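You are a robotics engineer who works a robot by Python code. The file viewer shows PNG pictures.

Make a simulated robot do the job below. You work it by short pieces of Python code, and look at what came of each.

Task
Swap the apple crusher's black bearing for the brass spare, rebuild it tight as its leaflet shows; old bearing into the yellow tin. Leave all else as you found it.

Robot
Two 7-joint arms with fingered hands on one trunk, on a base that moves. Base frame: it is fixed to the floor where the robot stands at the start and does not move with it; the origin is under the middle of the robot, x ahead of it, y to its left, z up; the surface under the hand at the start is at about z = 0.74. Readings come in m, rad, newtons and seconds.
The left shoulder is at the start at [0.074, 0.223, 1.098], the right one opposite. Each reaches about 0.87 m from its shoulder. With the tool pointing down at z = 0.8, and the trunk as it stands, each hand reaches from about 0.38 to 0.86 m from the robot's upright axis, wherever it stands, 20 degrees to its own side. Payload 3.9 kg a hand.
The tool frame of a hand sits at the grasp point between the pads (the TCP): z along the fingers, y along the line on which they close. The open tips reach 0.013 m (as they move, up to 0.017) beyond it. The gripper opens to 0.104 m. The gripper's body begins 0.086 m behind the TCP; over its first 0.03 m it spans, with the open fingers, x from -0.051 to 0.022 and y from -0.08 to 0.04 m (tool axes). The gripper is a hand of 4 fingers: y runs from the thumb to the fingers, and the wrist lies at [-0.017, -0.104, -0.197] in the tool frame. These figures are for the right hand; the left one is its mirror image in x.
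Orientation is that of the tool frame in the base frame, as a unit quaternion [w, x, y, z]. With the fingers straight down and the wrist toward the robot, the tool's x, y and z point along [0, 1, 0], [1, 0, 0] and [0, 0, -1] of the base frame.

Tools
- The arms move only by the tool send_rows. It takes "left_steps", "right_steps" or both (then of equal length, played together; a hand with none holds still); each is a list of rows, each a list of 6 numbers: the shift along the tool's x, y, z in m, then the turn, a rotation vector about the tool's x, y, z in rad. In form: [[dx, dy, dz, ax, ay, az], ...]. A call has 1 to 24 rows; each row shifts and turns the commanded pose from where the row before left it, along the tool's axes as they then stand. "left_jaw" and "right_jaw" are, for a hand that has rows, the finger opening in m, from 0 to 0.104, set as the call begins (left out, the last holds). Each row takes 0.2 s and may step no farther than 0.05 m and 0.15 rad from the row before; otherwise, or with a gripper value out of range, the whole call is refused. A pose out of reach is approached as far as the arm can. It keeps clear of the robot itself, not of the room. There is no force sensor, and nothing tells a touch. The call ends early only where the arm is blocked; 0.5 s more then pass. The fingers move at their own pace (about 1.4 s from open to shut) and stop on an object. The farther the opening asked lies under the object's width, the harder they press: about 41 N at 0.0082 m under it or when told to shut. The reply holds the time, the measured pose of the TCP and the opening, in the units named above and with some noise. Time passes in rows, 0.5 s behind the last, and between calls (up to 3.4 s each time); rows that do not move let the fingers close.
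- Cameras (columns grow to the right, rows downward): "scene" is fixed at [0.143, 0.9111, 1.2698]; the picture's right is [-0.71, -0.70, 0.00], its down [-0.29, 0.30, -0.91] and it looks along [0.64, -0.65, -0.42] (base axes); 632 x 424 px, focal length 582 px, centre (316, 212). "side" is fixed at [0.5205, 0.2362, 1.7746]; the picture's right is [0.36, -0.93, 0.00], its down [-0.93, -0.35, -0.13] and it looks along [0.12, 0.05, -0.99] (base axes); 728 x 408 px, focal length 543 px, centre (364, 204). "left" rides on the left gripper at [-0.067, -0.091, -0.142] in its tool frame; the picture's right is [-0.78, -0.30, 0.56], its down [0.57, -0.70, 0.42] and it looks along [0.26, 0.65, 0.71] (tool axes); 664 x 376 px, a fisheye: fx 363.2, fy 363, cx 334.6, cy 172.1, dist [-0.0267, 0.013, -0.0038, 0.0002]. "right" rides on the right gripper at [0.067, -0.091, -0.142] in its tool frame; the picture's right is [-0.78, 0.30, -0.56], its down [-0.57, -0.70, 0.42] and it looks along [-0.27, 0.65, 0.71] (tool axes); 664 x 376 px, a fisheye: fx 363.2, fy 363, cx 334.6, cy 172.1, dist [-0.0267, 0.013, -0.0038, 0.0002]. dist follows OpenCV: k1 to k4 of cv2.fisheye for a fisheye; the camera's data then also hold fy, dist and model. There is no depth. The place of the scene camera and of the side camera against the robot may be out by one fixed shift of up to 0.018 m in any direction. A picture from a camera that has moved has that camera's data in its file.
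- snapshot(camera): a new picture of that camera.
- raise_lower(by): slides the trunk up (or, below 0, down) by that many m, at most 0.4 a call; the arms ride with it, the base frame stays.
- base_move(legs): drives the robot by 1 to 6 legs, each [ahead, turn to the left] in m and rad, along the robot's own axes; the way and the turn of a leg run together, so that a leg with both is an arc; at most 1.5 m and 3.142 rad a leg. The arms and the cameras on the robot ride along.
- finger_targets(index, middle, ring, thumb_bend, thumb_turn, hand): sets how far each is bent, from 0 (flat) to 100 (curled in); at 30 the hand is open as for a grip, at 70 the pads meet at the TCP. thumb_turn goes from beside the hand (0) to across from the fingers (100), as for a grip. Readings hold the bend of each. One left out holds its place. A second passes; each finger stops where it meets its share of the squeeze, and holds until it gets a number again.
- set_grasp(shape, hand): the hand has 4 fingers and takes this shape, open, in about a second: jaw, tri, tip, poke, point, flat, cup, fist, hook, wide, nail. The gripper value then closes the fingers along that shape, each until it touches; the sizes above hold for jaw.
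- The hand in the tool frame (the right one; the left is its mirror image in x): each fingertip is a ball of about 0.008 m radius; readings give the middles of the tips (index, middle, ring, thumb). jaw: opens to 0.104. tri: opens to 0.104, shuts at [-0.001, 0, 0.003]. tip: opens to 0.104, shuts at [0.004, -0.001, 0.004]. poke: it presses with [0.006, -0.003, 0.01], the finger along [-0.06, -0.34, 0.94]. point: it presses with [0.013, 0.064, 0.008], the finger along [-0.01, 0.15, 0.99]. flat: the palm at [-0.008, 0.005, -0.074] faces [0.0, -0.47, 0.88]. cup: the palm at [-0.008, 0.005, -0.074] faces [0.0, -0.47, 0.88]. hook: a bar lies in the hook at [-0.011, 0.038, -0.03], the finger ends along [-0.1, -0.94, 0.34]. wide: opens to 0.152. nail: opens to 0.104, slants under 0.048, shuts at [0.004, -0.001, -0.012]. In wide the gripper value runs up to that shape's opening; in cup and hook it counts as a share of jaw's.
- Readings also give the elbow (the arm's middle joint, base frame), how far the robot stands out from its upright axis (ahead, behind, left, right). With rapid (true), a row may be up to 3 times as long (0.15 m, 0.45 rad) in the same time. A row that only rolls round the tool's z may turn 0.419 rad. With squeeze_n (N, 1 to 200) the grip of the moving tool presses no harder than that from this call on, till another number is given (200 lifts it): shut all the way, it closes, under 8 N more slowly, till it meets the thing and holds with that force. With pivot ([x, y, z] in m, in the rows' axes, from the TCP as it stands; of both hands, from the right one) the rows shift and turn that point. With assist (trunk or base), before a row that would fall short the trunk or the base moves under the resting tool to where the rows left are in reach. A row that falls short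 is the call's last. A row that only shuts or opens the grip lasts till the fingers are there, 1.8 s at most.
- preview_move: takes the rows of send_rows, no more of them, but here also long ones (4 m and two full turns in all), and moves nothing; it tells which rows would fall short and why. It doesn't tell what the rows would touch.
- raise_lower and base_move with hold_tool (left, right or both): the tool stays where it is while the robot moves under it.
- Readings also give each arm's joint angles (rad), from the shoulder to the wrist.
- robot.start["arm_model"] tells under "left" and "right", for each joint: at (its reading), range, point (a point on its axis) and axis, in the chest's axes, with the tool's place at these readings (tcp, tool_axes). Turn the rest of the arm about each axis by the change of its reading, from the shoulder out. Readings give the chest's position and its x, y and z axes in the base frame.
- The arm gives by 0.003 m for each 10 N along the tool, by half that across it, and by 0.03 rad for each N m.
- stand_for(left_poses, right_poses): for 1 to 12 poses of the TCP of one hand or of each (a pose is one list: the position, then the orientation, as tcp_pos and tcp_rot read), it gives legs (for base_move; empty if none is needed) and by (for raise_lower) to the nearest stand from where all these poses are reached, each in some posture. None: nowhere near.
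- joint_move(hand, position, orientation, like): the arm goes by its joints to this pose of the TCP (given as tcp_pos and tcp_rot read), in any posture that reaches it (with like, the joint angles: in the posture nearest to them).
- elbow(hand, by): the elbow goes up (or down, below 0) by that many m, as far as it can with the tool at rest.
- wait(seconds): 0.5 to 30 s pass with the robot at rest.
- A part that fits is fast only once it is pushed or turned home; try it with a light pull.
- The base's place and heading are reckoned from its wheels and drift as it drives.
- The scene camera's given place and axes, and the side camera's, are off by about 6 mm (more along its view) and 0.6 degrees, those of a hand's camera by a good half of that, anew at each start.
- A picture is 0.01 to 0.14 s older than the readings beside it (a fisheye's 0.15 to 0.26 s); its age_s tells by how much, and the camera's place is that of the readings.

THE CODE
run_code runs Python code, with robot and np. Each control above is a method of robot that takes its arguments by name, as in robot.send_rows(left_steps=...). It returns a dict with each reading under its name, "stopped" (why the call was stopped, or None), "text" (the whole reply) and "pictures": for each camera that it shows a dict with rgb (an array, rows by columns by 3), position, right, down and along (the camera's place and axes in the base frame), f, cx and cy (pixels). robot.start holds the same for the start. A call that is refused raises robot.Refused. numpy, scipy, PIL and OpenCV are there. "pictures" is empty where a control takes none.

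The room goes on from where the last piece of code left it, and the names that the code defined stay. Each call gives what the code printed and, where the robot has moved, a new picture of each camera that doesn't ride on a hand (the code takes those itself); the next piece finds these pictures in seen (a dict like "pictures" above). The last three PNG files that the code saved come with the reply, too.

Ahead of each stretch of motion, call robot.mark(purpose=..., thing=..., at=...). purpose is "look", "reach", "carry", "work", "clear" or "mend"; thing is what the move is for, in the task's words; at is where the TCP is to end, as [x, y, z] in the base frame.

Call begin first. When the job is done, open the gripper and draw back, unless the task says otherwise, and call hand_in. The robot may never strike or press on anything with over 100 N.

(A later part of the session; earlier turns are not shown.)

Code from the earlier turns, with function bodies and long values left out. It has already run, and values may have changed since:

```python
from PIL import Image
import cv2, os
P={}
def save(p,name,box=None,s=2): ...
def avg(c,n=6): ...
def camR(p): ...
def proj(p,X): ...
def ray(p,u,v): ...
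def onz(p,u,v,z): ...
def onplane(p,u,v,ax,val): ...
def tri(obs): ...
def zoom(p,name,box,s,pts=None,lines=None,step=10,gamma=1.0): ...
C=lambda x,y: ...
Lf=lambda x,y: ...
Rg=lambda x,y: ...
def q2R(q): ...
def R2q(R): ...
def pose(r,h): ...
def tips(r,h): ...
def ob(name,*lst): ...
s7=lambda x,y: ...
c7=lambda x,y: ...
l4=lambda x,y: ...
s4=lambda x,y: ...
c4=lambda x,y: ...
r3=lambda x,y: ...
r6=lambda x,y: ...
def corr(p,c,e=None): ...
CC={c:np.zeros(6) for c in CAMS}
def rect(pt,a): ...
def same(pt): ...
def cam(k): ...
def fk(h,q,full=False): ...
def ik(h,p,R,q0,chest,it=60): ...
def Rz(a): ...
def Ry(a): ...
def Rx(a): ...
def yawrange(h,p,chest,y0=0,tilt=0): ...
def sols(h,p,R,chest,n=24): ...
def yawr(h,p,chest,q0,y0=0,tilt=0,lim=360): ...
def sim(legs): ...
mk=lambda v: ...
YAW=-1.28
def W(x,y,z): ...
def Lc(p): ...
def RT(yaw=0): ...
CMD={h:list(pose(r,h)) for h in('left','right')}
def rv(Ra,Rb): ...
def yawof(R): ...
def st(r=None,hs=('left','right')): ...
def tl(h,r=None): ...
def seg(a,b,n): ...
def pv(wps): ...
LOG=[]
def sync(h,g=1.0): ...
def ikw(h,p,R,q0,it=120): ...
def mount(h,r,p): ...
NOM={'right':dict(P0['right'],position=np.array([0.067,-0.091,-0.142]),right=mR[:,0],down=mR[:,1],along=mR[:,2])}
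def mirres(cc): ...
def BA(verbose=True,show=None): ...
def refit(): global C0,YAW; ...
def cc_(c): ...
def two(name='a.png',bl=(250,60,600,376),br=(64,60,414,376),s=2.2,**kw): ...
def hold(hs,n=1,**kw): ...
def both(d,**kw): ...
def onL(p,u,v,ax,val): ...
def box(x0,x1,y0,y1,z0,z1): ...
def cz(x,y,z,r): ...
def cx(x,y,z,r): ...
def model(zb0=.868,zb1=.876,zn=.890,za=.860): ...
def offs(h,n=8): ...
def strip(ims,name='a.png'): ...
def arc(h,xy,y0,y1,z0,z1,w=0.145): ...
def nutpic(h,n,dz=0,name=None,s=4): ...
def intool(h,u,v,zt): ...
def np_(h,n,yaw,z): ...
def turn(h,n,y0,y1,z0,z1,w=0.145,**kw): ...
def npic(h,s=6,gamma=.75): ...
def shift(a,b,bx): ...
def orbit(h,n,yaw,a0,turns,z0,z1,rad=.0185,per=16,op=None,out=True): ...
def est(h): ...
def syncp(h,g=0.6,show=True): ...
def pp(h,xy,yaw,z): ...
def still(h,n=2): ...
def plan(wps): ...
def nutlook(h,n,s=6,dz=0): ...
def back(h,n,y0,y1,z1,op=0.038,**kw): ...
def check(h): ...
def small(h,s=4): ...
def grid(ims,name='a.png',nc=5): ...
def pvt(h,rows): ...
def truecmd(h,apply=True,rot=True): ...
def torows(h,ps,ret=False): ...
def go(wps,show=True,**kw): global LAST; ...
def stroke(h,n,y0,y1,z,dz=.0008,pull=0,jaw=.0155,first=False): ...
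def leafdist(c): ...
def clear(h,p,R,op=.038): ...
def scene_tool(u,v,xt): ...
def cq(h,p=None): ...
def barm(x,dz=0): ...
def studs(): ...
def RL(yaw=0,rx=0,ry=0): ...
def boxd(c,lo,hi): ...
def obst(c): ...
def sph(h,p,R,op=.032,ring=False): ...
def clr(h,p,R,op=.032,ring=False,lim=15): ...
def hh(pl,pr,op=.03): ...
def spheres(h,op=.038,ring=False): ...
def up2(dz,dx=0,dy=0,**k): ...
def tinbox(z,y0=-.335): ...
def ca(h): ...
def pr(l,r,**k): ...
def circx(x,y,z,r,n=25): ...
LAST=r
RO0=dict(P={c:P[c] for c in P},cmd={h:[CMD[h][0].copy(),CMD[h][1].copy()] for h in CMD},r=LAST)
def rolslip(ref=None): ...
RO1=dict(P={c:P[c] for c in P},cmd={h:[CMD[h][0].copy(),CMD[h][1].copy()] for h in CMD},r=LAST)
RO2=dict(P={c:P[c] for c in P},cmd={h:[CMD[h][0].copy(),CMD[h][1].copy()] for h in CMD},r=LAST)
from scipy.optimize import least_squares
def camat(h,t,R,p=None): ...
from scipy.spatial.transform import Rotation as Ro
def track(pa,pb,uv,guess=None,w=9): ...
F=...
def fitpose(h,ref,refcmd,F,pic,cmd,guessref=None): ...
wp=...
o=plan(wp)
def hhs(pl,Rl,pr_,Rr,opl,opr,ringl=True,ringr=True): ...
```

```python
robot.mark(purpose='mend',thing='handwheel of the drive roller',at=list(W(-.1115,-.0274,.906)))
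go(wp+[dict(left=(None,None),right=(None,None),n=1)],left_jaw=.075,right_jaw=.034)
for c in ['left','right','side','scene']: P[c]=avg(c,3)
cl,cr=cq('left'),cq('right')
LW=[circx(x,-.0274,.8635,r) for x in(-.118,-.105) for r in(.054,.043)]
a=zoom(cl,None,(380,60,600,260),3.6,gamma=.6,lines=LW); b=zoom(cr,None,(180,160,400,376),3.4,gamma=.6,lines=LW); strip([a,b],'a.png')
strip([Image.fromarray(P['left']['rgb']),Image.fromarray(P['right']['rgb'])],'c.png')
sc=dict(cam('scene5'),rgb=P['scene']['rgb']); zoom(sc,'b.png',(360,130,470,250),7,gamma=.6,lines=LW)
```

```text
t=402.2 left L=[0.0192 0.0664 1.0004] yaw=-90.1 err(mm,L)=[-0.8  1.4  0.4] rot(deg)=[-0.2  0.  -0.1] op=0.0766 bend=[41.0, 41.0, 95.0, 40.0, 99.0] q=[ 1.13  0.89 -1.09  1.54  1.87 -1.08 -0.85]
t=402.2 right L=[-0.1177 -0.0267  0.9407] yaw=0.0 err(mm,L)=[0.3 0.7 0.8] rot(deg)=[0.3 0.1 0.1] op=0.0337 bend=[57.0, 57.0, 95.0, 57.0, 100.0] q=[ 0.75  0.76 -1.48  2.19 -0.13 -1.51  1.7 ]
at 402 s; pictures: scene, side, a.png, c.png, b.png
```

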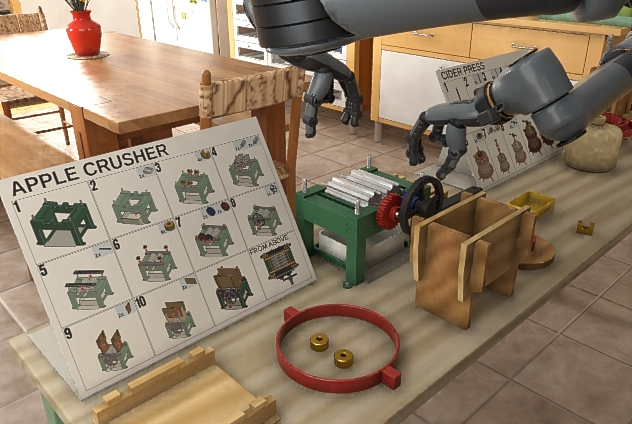

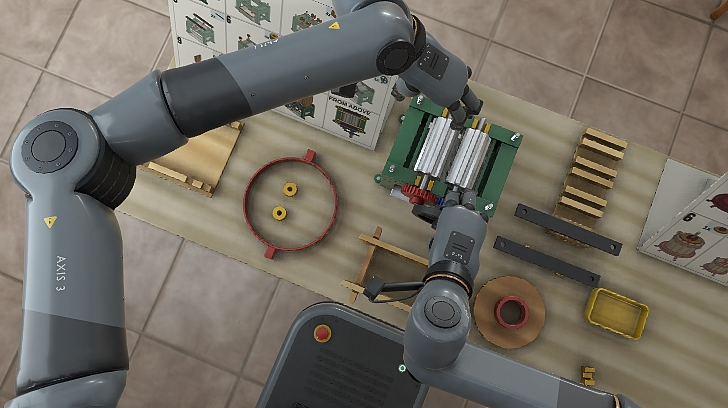

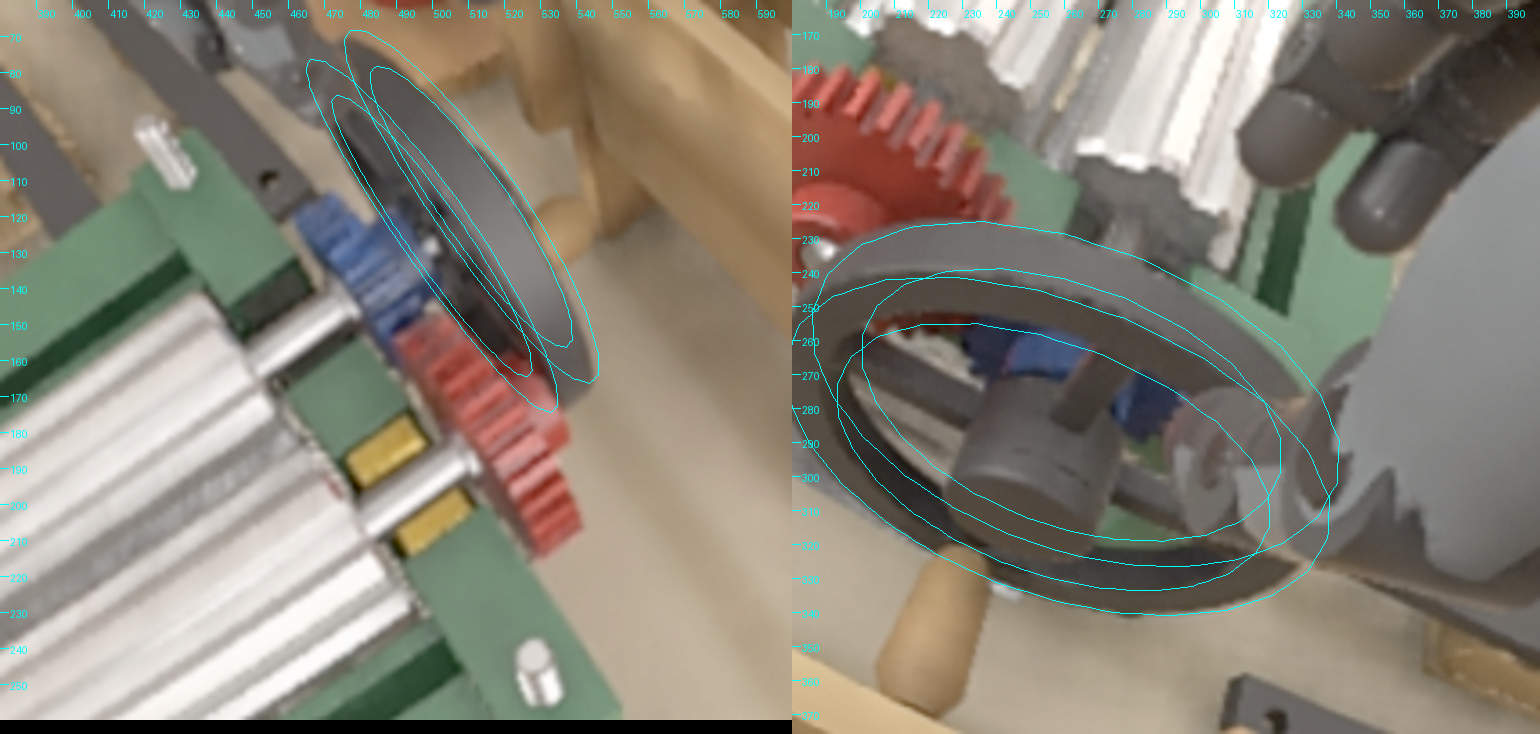

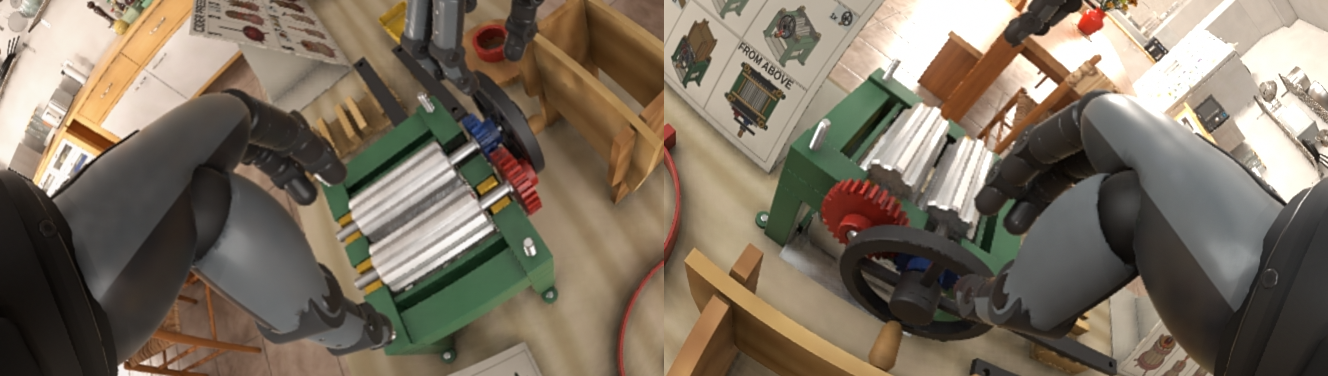

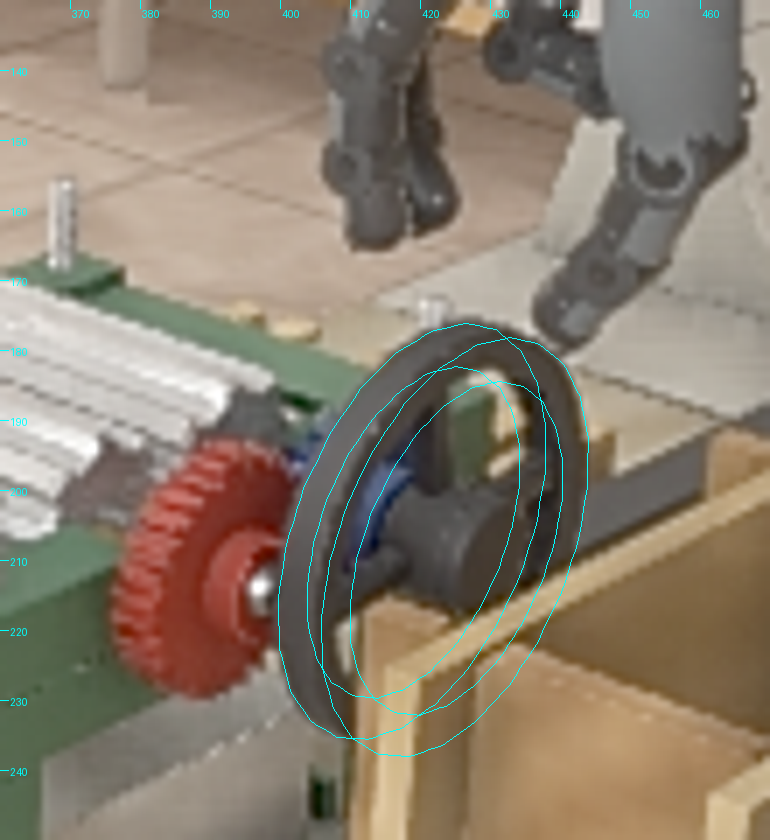

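```python
RA=RL(0,0,-15)
go([dict(right=(W(-.1118,-.0274,.9055),RA),v=.009)],show=False)
hold(['right'],1,right_jaw=0.0,squeeze_n=25)
for c in ['left','right','side','scene']: P[c]=avg(c,3)
def keep(): return dict(P={c:P[c] for c in P},cmd={h:[CMD[h][0].copy(),CMD[h][1].copy()] for h in CMD},r=LAST)
WA0=keep(); print(tl('right').round(4))
cl,cr=cq('left'),cq('right')
a=zoom(cl,None,(380,20,600,220),3.6,gamma=.6); b=zoom(cr,None,(180,130,400,346),3.4,gamma=.6); strip([a,b],'a.png')
zoom(P['scene'],'b.png',(360,130,470,250),7,gamma=.6)
```

```text
t=406.5 right L=[-0.111  -0.0263  0.9044] yaw=0.1 err(mm,L)=[ 0.8  1.1 -1.1] rot(deg)=[0.1 0.2 0.2] op=0.0069 bend=[68.0, 68.0, 100.0, 69.0, 100.0] q=[ 0.73  0.74 -1.52  2.08 -0.17 -1.44  1.74]
[[-0.0991 -0.0177  0.903 ]
 [-0.0986 -0.0377  0.9047]
 [-0.1334 -0.0562  0.9644]
 [-0.1177 -0.0287  0.9011]]
at 407 s; pictures: scene, side, a.png, b.png
```

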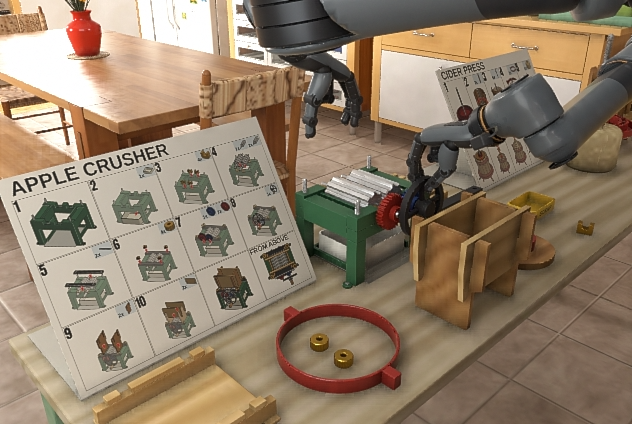

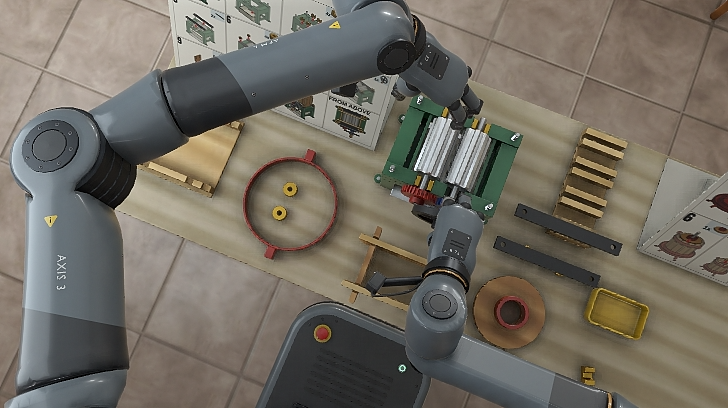

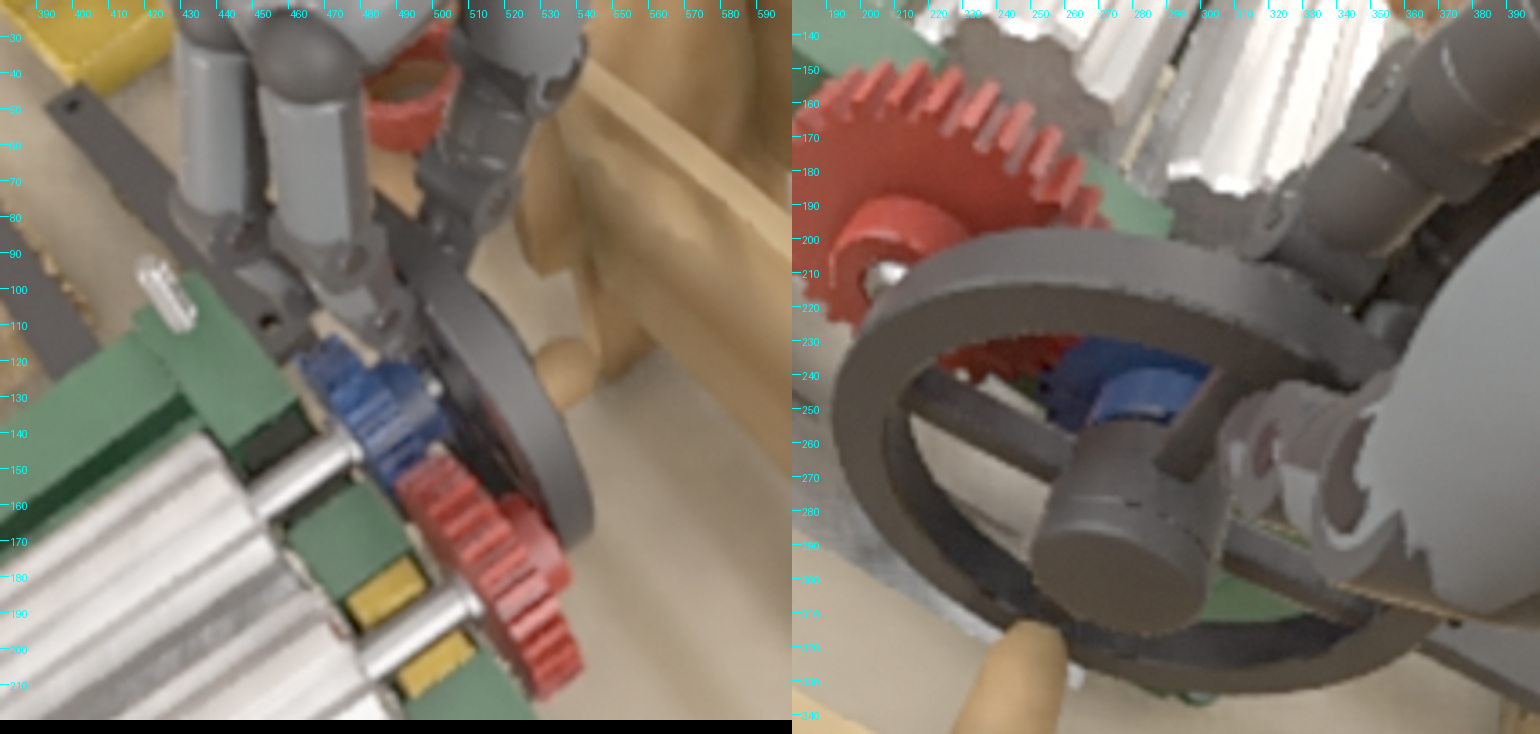

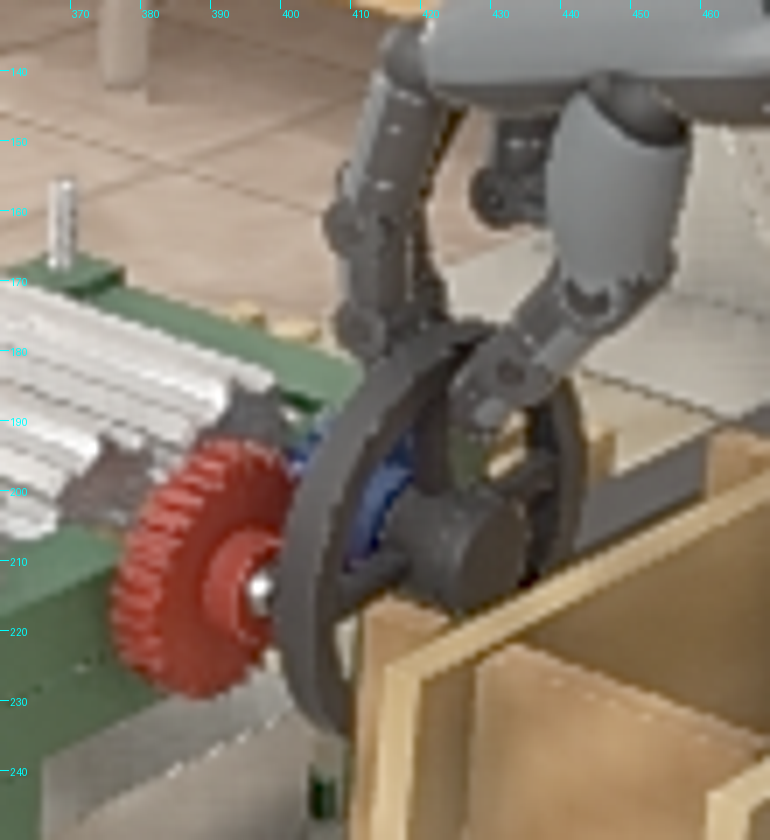

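```python
PIV=np.array([.074,-.0274,.859])
def tilt(p,th): return PIV+Ry(th)@(np.array(p)-PIV)
pA0=np.array([-.1118,-.0274,.9055])
def Aat(th,dz=0): return (W(*(tilt(pA0,th)+[0,0,dz])),RL(0,0,-15+th))
print(Lc(Aat(20)[0]))
robot.mark(purpose='work',thing='drive roller',at=list(Aat(20)[0]))
go([dict(right=Aat(0.6,.004),n=3),still('right',1)])
for c in ['left','right','side','scene']: P[c]=avg(c,3)
WA1=keep()
def mv(S0,S1):
  for nm,c,bx in [('drive front','left',(440,140,465,178)),('blue gear','left',(465,118,495,150)),('wheel','left',(515,120,548,170)),('handle','left',(528,112,548,135)),('red gear','left',(495,155,540,212)),('rear','left',(345,195,372,240)),('wheel','scene',(398,195,412,236)),('hub','scene',(418,200,436,216)),('bg in right cam','right',(120,100,200,200))]:
    try: print(nm,c,shift(S0['P'][c],S1['P'][c],bx))
    except Exception as e: print(nm,'x')
mv(WA0,WA1)
cl,cr=cq('left'),cq('right')
a=zoom(cl,None,(380,20,600,220),3.6,gamma=.6); b=zoom(cr,None,(180,130,400,346),3.4,gamma=.6); strip([a,b],'a.png')
```

```text
[-0.0847 -0.0274  0.9662]
t=407.6 right L=[-0.1117 -0.0272  0.9112] yaw=0.4 err(mm,L)=[-0.4  0.2 -0.2] rot(deg)=[-0.2  0.1  0.4] op=0.0068 bend=[68.0, 68.0, 100.0, 69.0, 100.0] q=[ 0.73  0.74 -1.51  2.1  -0.15 -1.45  1.72]
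drive front left (array([-1.34, -2.4 ]), 0.977)
blue gear left (array([-1.2 , -2.87]), 0.972)
wheel left (array([ 0.62, -1.03]), 0.948)
handle left (array([-0.14, -3.42]), 0.789)
red gear left (array([-0.05, -0.04]), 0.978)
rear left (array([-0.22, -0.91]), 0.987)
wheel scene (array([ 0.78, -2.15]), 0.843)
hub scene (array([ 0.69, -0.28]), 0.818)
bg in right cam right (array([-3.35,  5.73]), 0.988)
at 408 s; pictures: scene, side, a.png
```

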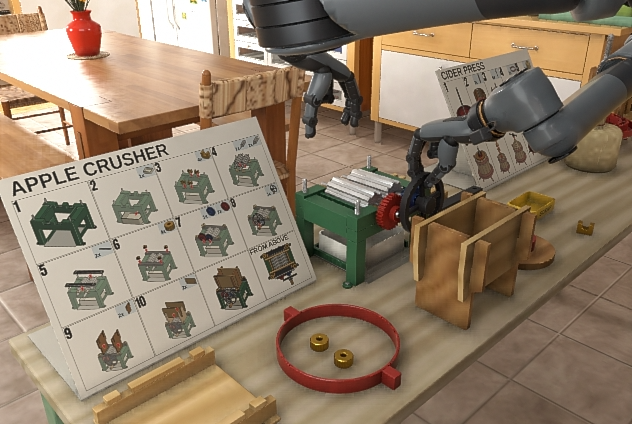

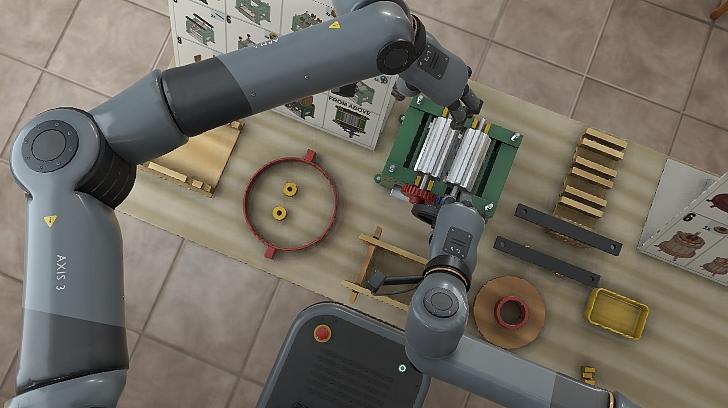

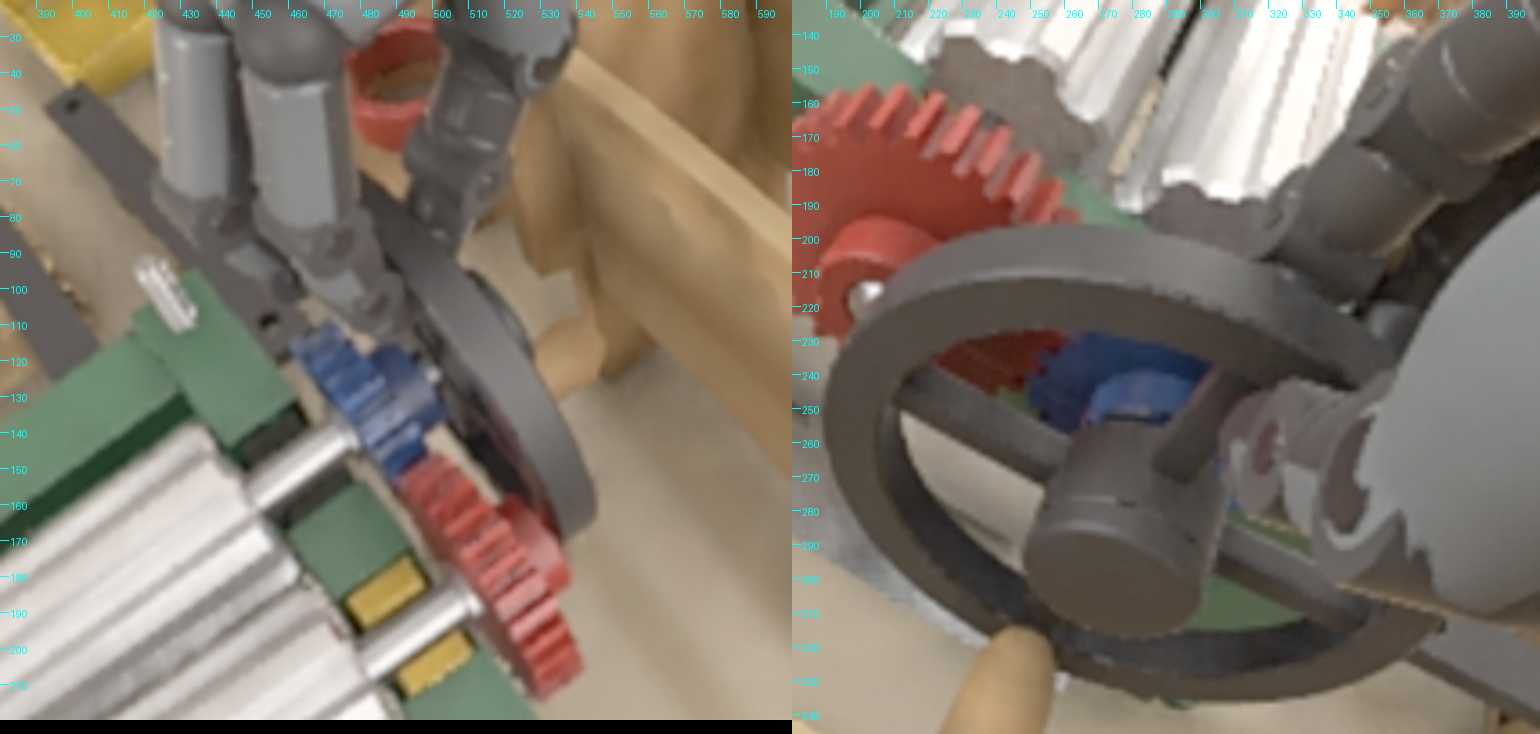

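```python
def autofit(h,S0,S1,boxes):
    # boxes: (u0,v0,u1,v1,kind,val): features inside lie on plane z=val ('z'), local x=val ('x') or at distance val ('d')
    c0=camat(h,*S0['cmd'][h]); c1=camat(h,*S1['cmd'][h]); g=cv2.cvtColor(S0['P'][h]['rgb'],cv2.COLOR_RGB2GRAY); X=[];U=[]
    for u0,v0,u1,v1,k,val in boxes:
        m=np.zeros_like(g); m[v0:v1,u0:u1]=255
        pts=cv2.goodFeaturesToTrack(g,6,.05,7,mask=m)
        if pts is None: continue
        for u,v in pts[:,0]:
            x=onz(c0,u,v,val) if k=='z' else (W(*onL(c0,u,v,0,val)) if k=='x' else c0['position']+val*ray(c0,u,v))
            try: q,c=track(S0['P'][h],S1['P'][h],np.array([u,v],float),proj(c1,x),w=6)
            except Exception: continue
            if c>.9: X.append(x);U.append(q)
    X=np.array(X);U=np.array(U); cmd=S1['cmd'][h]
    f=lambda q:(proj(camat(h,cmd[0]+q[:3],Ro.from_rotvec(q[3:]).as_matrix()@cmd[1]),X)-U).ravel()
    s=least_squares(f,np.zeros(6),loss='soft_l1',f_scale=.2)
    return (s.x[:3]@Rz(YAW)*1000).round(2),np.degrees(s.x[3:]).round(2),np.abs(s.fun).mean().round(2),len(X)
Image.fromarray(np.vstack([WA0['P']['right']['rgb'],WA1['P']['right']['rgb']])).resize((1328,1504),Image.BICUBIC).save('a.png')
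```

```text
at 408 s; pictures: a.png
```

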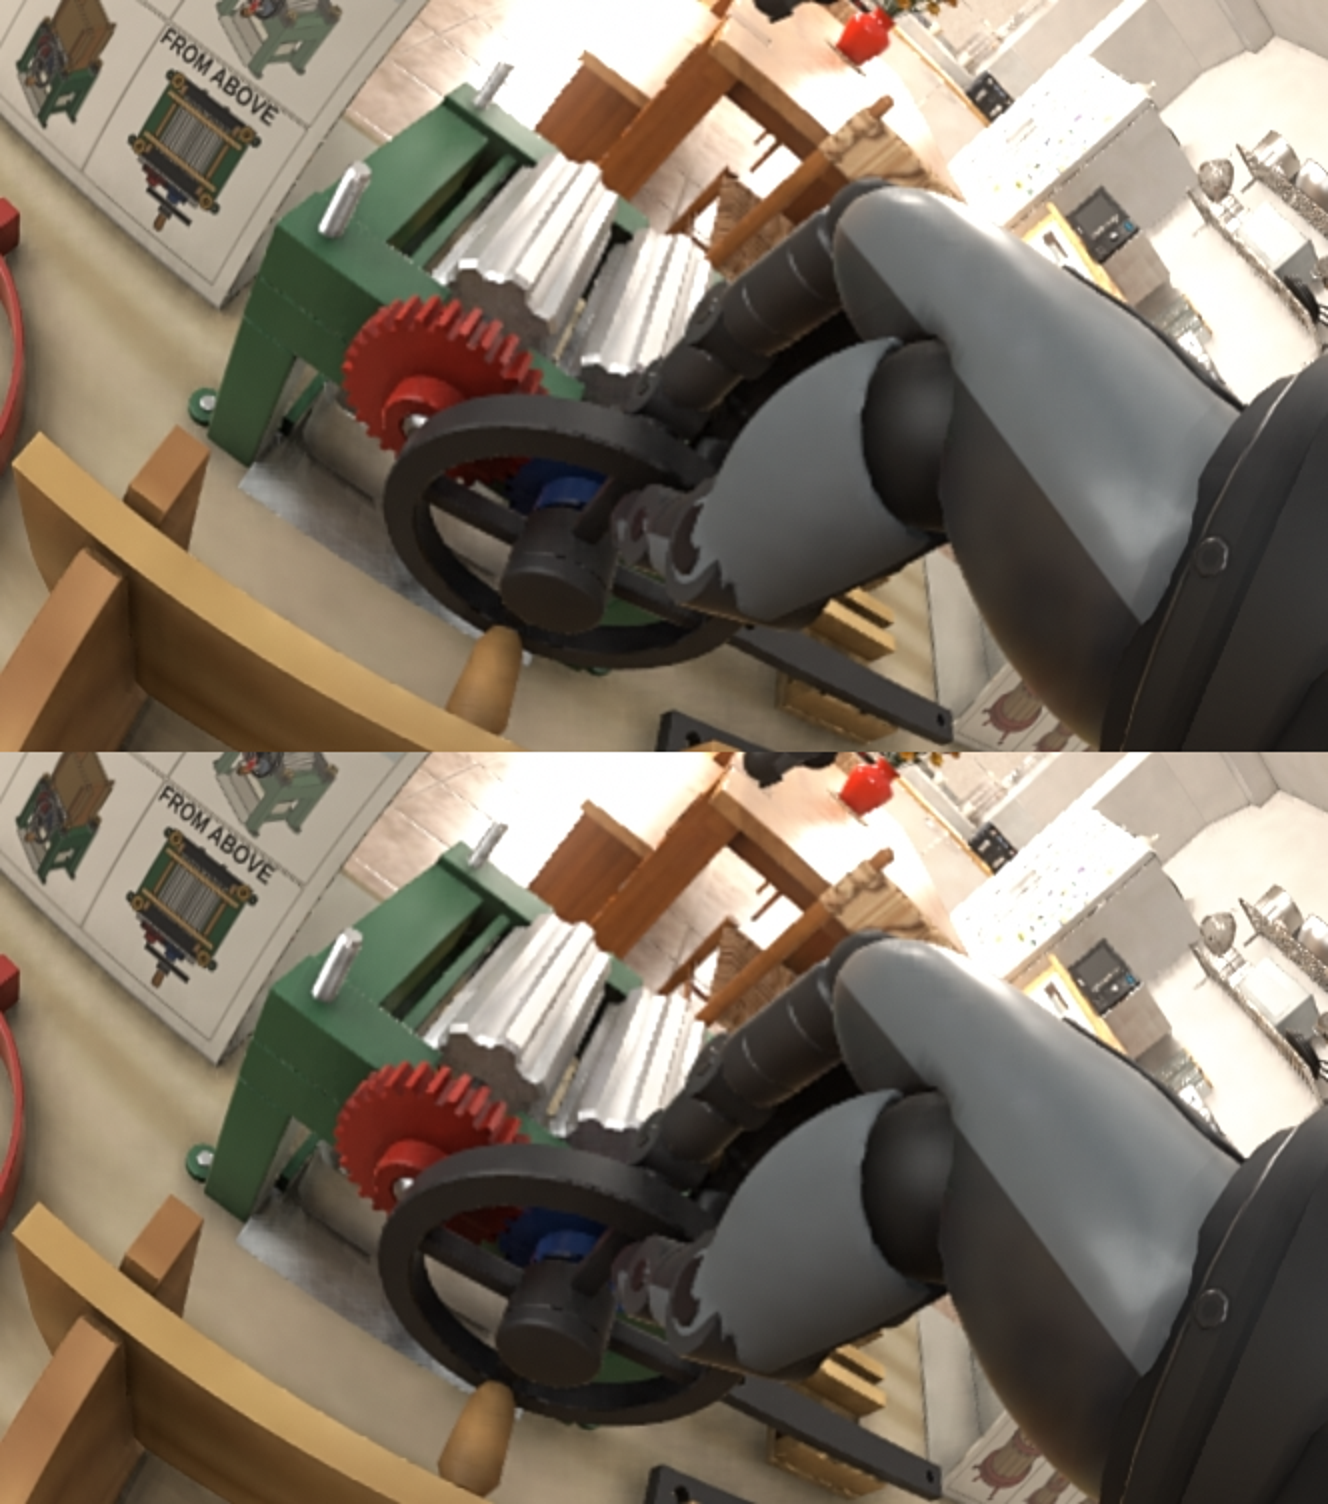

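```python
BXA=[(150,75,195,125,'z',.885),(228,25,265,60,'z',.885),(85,185,120,220,'z',.746),(5,205,110,290,'z',.897),(60,10,135,115,'z',.79),(175,145,265,185,'x',-.091),(380,325,480,372,'z',.775),(400,0,520,80,'d',2.5),(540,60,664,170,'d',3.5)]
print(autofit('right',WA0,WA1,BXA))
WAm=dict(P={'right':None})
print([ (l[0],(Lc(l[1]['right'][2])-Lc(l[1]['right'][0])).round(4)) for l in LOG[-4:]])
# more readings of the sag: snapshots carry readings too
zs=[]
for i in range(12):
    r=robot.snapshot(camera='right')
    if 'right_tcp_pos' in r: zs.append(r['right_tcp_pos'])
print(zs[:3], r['text'][:300])
```

```text
(array([ 0.39, -0.06,  0.44]), array([-0.38, -0.12,  0.07]), np.float64(0.45), 46)
[(402.2, array([0.0003, 0.0007, 0.0008])), (403.5, array([-0.0003,  0.0016, -0.0002])), (406.5, array([ 0.0008,  0.0011, -0.0011])), (407.6, array([-0.0004,  0.0002, -0.0002]))]
[] taken
at 408 s; pictures: none, as the robot has not moved
```

```python
go([dict(right=Aat(3,.001),n=1),dict(right=Aat(6,.001),n=2),dict(right=Aat(9,.001),n=2),still('right',1)])
for c in ['left','right','side','scene']: P[c]=avg(c,3)
WA2=keep(); print(autofit('right',WA0,WA2,BXA))
def asm(th,dy=0,dx=0,dz=0):
    out=[]
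    for x,r in [(-.049,.024),(.0505,.024),(-.1175,.054),(-.1055,.054),(-.079,.025),(.078,.006)]:
        a=np.linspace(0,2*np.pi,25); zc=.865+(x-.065)*.01
        out.append(np.array([W(*(tilt([x,-.0274+r*np.cos(t),zc+r*np.sin(t)],th)+[dx,dy,dz])) for t in a]))
    return out
cl,cr=cq('left'),cq('right')
zoom(cl,'a.png',(320,40,580,300),4,gamma=.6,lines=asm(9))
zoom(dict(cam('scene5'),rgb=P['scene']['rgb']),'b.png',(300,110,470,250),6,gamma=.6,lines=asm(9))
```

```text
t=409.7 right L=[-0.1022 -0.0273  0.9359] yaw=-0.1 err(mm,L)=[-0.   0.1  0.9] rot(deg)=[ 0.2  0.  -0.1] op=0.0071 bend=[68.0, 68.0, 100.0, 69.0, 100.0] q=[ 0.79  0.76 -1.39  2.15  0.13 -1.47  1.62]
(array([-0.51,  0.81, -0.91]), array([ 0.1 , -0.1 , -0.25]), np.float64(1.43), 25)
at 410 s; pictures: scene, side, a.png, b.png
```

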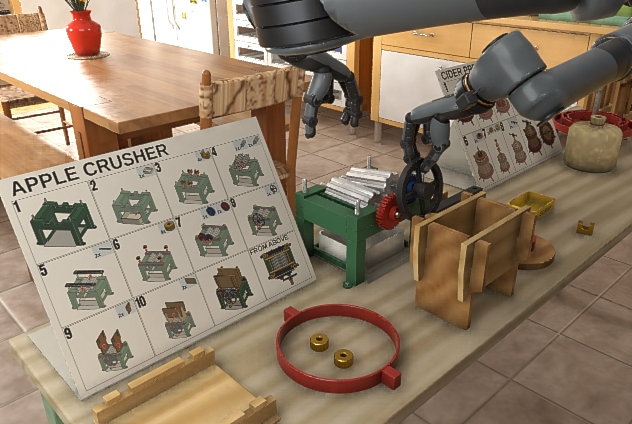

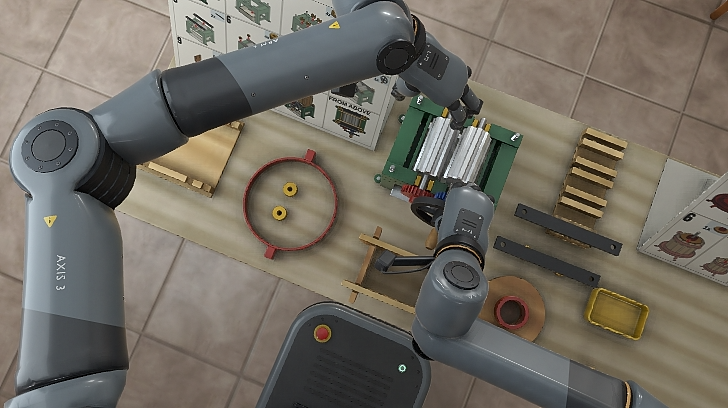

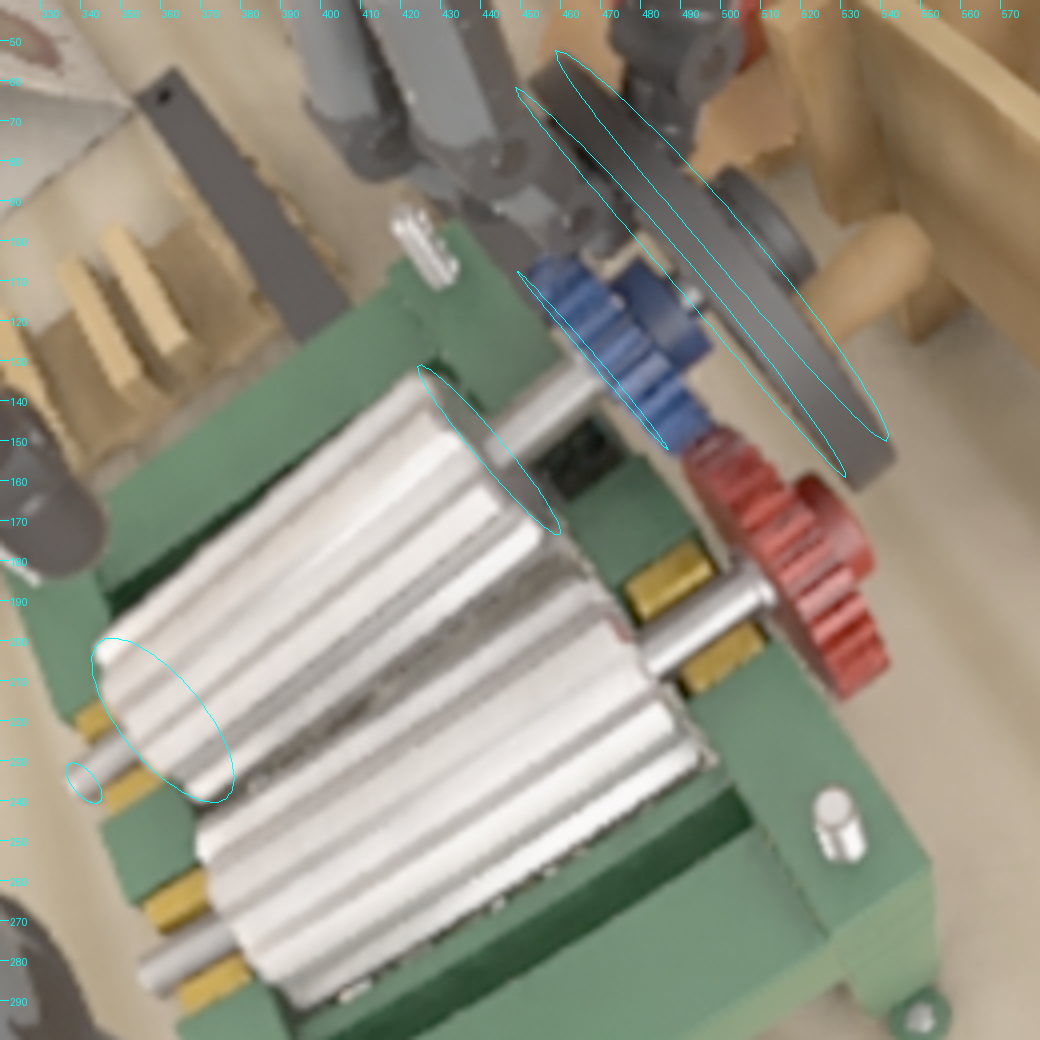

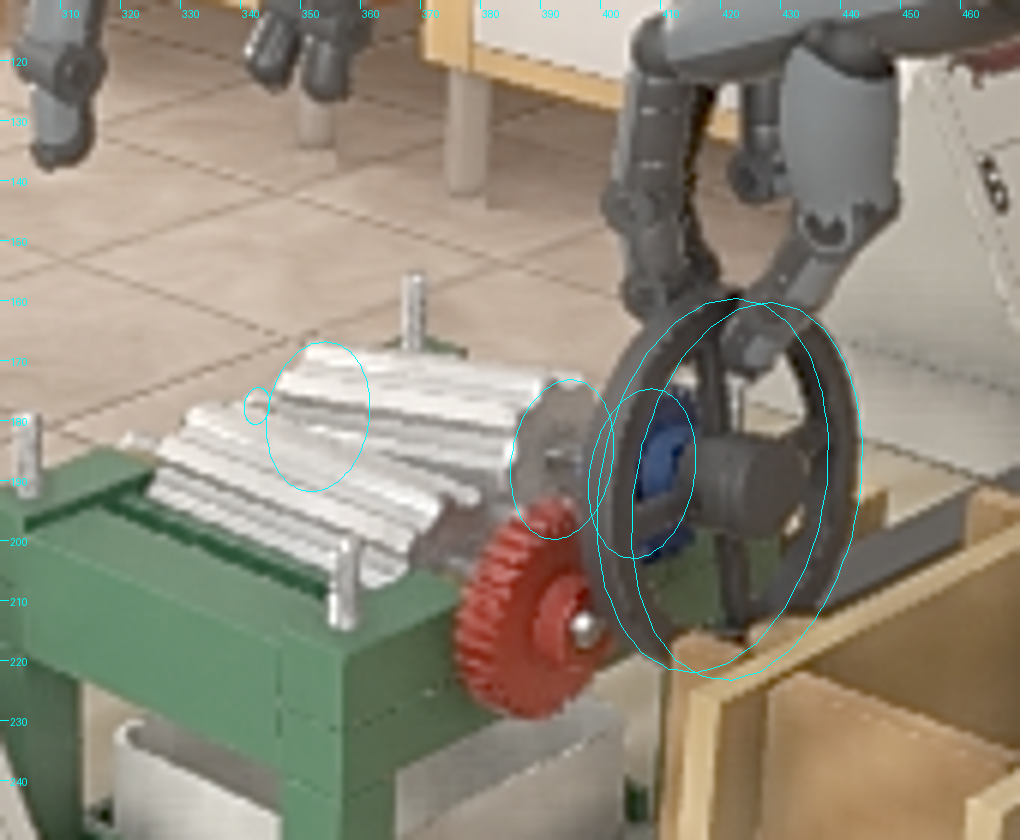

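```python
TH=22
def Bat(th,x0=-.024,dep=.003,up=0,dy=0,dx=0): return (W(*(tilt([x0,-.0274+dy,.864-dep+up],th)+[dx,0,0])),RL(-90,0,th))
def Aat(th,dz=0,dx=0): return (W(*(tilt(pA0,th)+[dx,0,dz])),RL(0,0,-15+th))
A=Aat(TH,.001,-.001)
for x0 in(-.015,-.022,-.028):
  for up in (0,.05):
    B=Bat(TH,x0,up=up,dy=-.001); print(x0,up,Lc(B[0]).round(4),hhs(*B,*A,.058,.007))
    S=spheres('left',.058,True); q=Lc(B[0]+S[:,:3]@B[1].T); m=np.abs(q[:,0])<.06
    print('  left roller',((np.hypot(q[:,1]-.0274,q[:,2]-.865)-.024-S[:,3])[m].min()*1000).round(1),'lowest',(q[:,2]-S[:,3]).min().round(4))
print(np.round(Bat(TH)[1],2))
wp=[dict(right=Aat(TH,.001,-.001),left=(W(.03,.04,1.0),RL(-90,0,10)),n=6),dict(left=Bat(TH,-.022,up=.06),right=(None,None),v=.03),dict(left=Bat(TH,-.022),right=(None,None),v=.012)]
pv(wp)
```

```text
-0.015 0 [-0.0078 -0.0284  0.8942] (31, array([-0.009,  0.03 , -0.085,  0.013]), array([-0.032,  0.042, -0.029,  0.012]))
  left roller -1.6 lowest 0.8705
-0.015 0.05 [ 0.011  -0.0284  0.9406] (36, array([-0.009,  0.047, -0.048,  0.012]), array([-0.032,  0.042, -0.029,  0.012]))
  left roller 41.2 lowest 0.9169
-0.022 0 [-0.0143 -0.0284  0.8968] (24, array([-0.009,  0.03 , -0.085,  0.013]), array([-0.032,  0.042, -0.029,  0.012]))
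  left roller 0.6 lowest 0.8731
-0.022 0.05 [ 0.0045 -0.0284  0.9432] (29, array([-0.009,  0.047, -0.048,  0.012]), array([-0.032,  0.042, -0.029,  0.012]))
  left roller 43.7 lowest 0.9195
-0.028 0 [-0.0198 -0.0284  0.8991] (18, array([-0.009,  0.03 , -0.085,  0.013]), array([-0.032,  0.042, -0.029,  0.012]))
  left roller 2.5 lowest 0.8754
-0.028 0.05 [-0.0011 -0.0284  0.9454] (24, array([-0.009,  0.047, -0.048,  0.012]), array([-0.032,  0.042, -0.029,  0.012]))
  left roller 45.9 lowest 0.9217
[[ 0.93 -0.02 -0.37]
 [-0.02 -1.    0.01]
 [-0.37 -0.   -0.93]]
14 every row is in reach
left fingertips at the last pose, as now bent (base frame): [[0.734, 0.118, 0.897], [0.754, 0.117, 0.889], [0.794, 0.168, 0.936], [0.746, 0.208, 0.894]]
right fingertips at the last pose, as now bent (base frame): [[0.689, 0.171, 0.968], [0.69, 0.152, 0.969], [0.682, 0.133, 1.037], [0.671, 0.164, 0.973]]
at 410 s; pictures: scene, side
```

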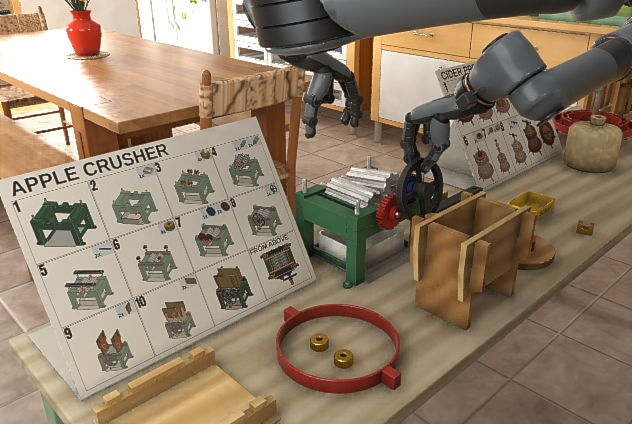

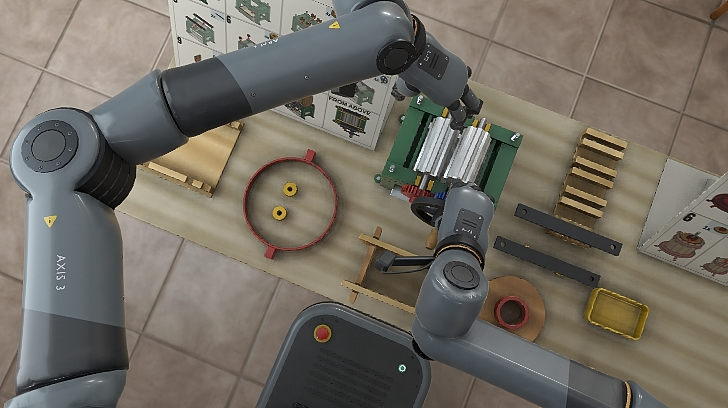

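```python
robot.mark(purpose='reach',thing='drive roller',at=list(Bat(TH,-.028)[0]))
LAST=robot.set_grasp(shape='jaw',hand='left')
wp=[dict(right=Aat(15.5,.001),left=(W(.028,.05,1.0),RL(-90,0,7)),n=3),dict(right=Aat(TH,.001,-.001),left=(W(.03,.015,.995),RL(-90,0,15)),n=3),dict(left=Bat(TH,-.028,up=.07,dy=.002),right=(None,None),v=.03),dict(left=Bat(TH,-.028,up=.04,dy=-.001),right=(None,None),v=.015),dict(left=(None,None),right=(None,None),n=1)]
o=plan(wp); print([hhs(*l,*r_,.08,.007)[0] for l,r_ in zip(o['left'],o['right'])])
go(wp,left_jaw=.060)
for c in ['left','right','side','scene']: P[c]=avg(c,3)
cl,cr=cq('left'),cq('right')
zoom(cl,'a.png',(200,60,600,376),3.2,gamma=.6,lines=asm(TH,dx=-.001),step=20)
zoom(dict(cam('scene5'),rgb=P['scene']['rgb']),'b.png',(290,70,470,240),5.5,gamma=.6,lines=asm(TH,dx=-.001))
print(tl('left').round(4))
```

```text
[60, 56, 53, 46, 41, 38, 28, 29, 28, 25, 24, 24]
t=413.8 left L=[-0.0046 -0.0278  0.9358] yaw=-89.8 err(mm,L)=[ 0.3  0.6 -0.3] rot(deg)=[-0.1  0.2  0.2] op=0.0603 bend=[47.0, 47.0, 47.0, 47.0, 100.0] q=[ 1.21  0.42 -1.13  0.94  2.02 -1.31 -0.86]
t=413.8 right L=[-0.0807 -0.0278  0.9728] yaw=0.1 err(mm,L)=[ 1.1 -0.4  0. ] rot(deg)=[ 0.  -0.3  0.1] op=0.0076 bend=[69.0, 68.0, 100.0, 68.0, 100.0] q=[ 0.9   0.75 -1.2   2.11  0.56 -1.53  1.46]
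[[-0.0153 -0.065   0.9359]
 [ 0.0048 -0.0655  0.928 ]
 [ 0.0267 -0.0655  0.9225]
 [-0.0062  0.011   0.9333]]
at 414 s; pictures: scene, side, a.png, b.png
```

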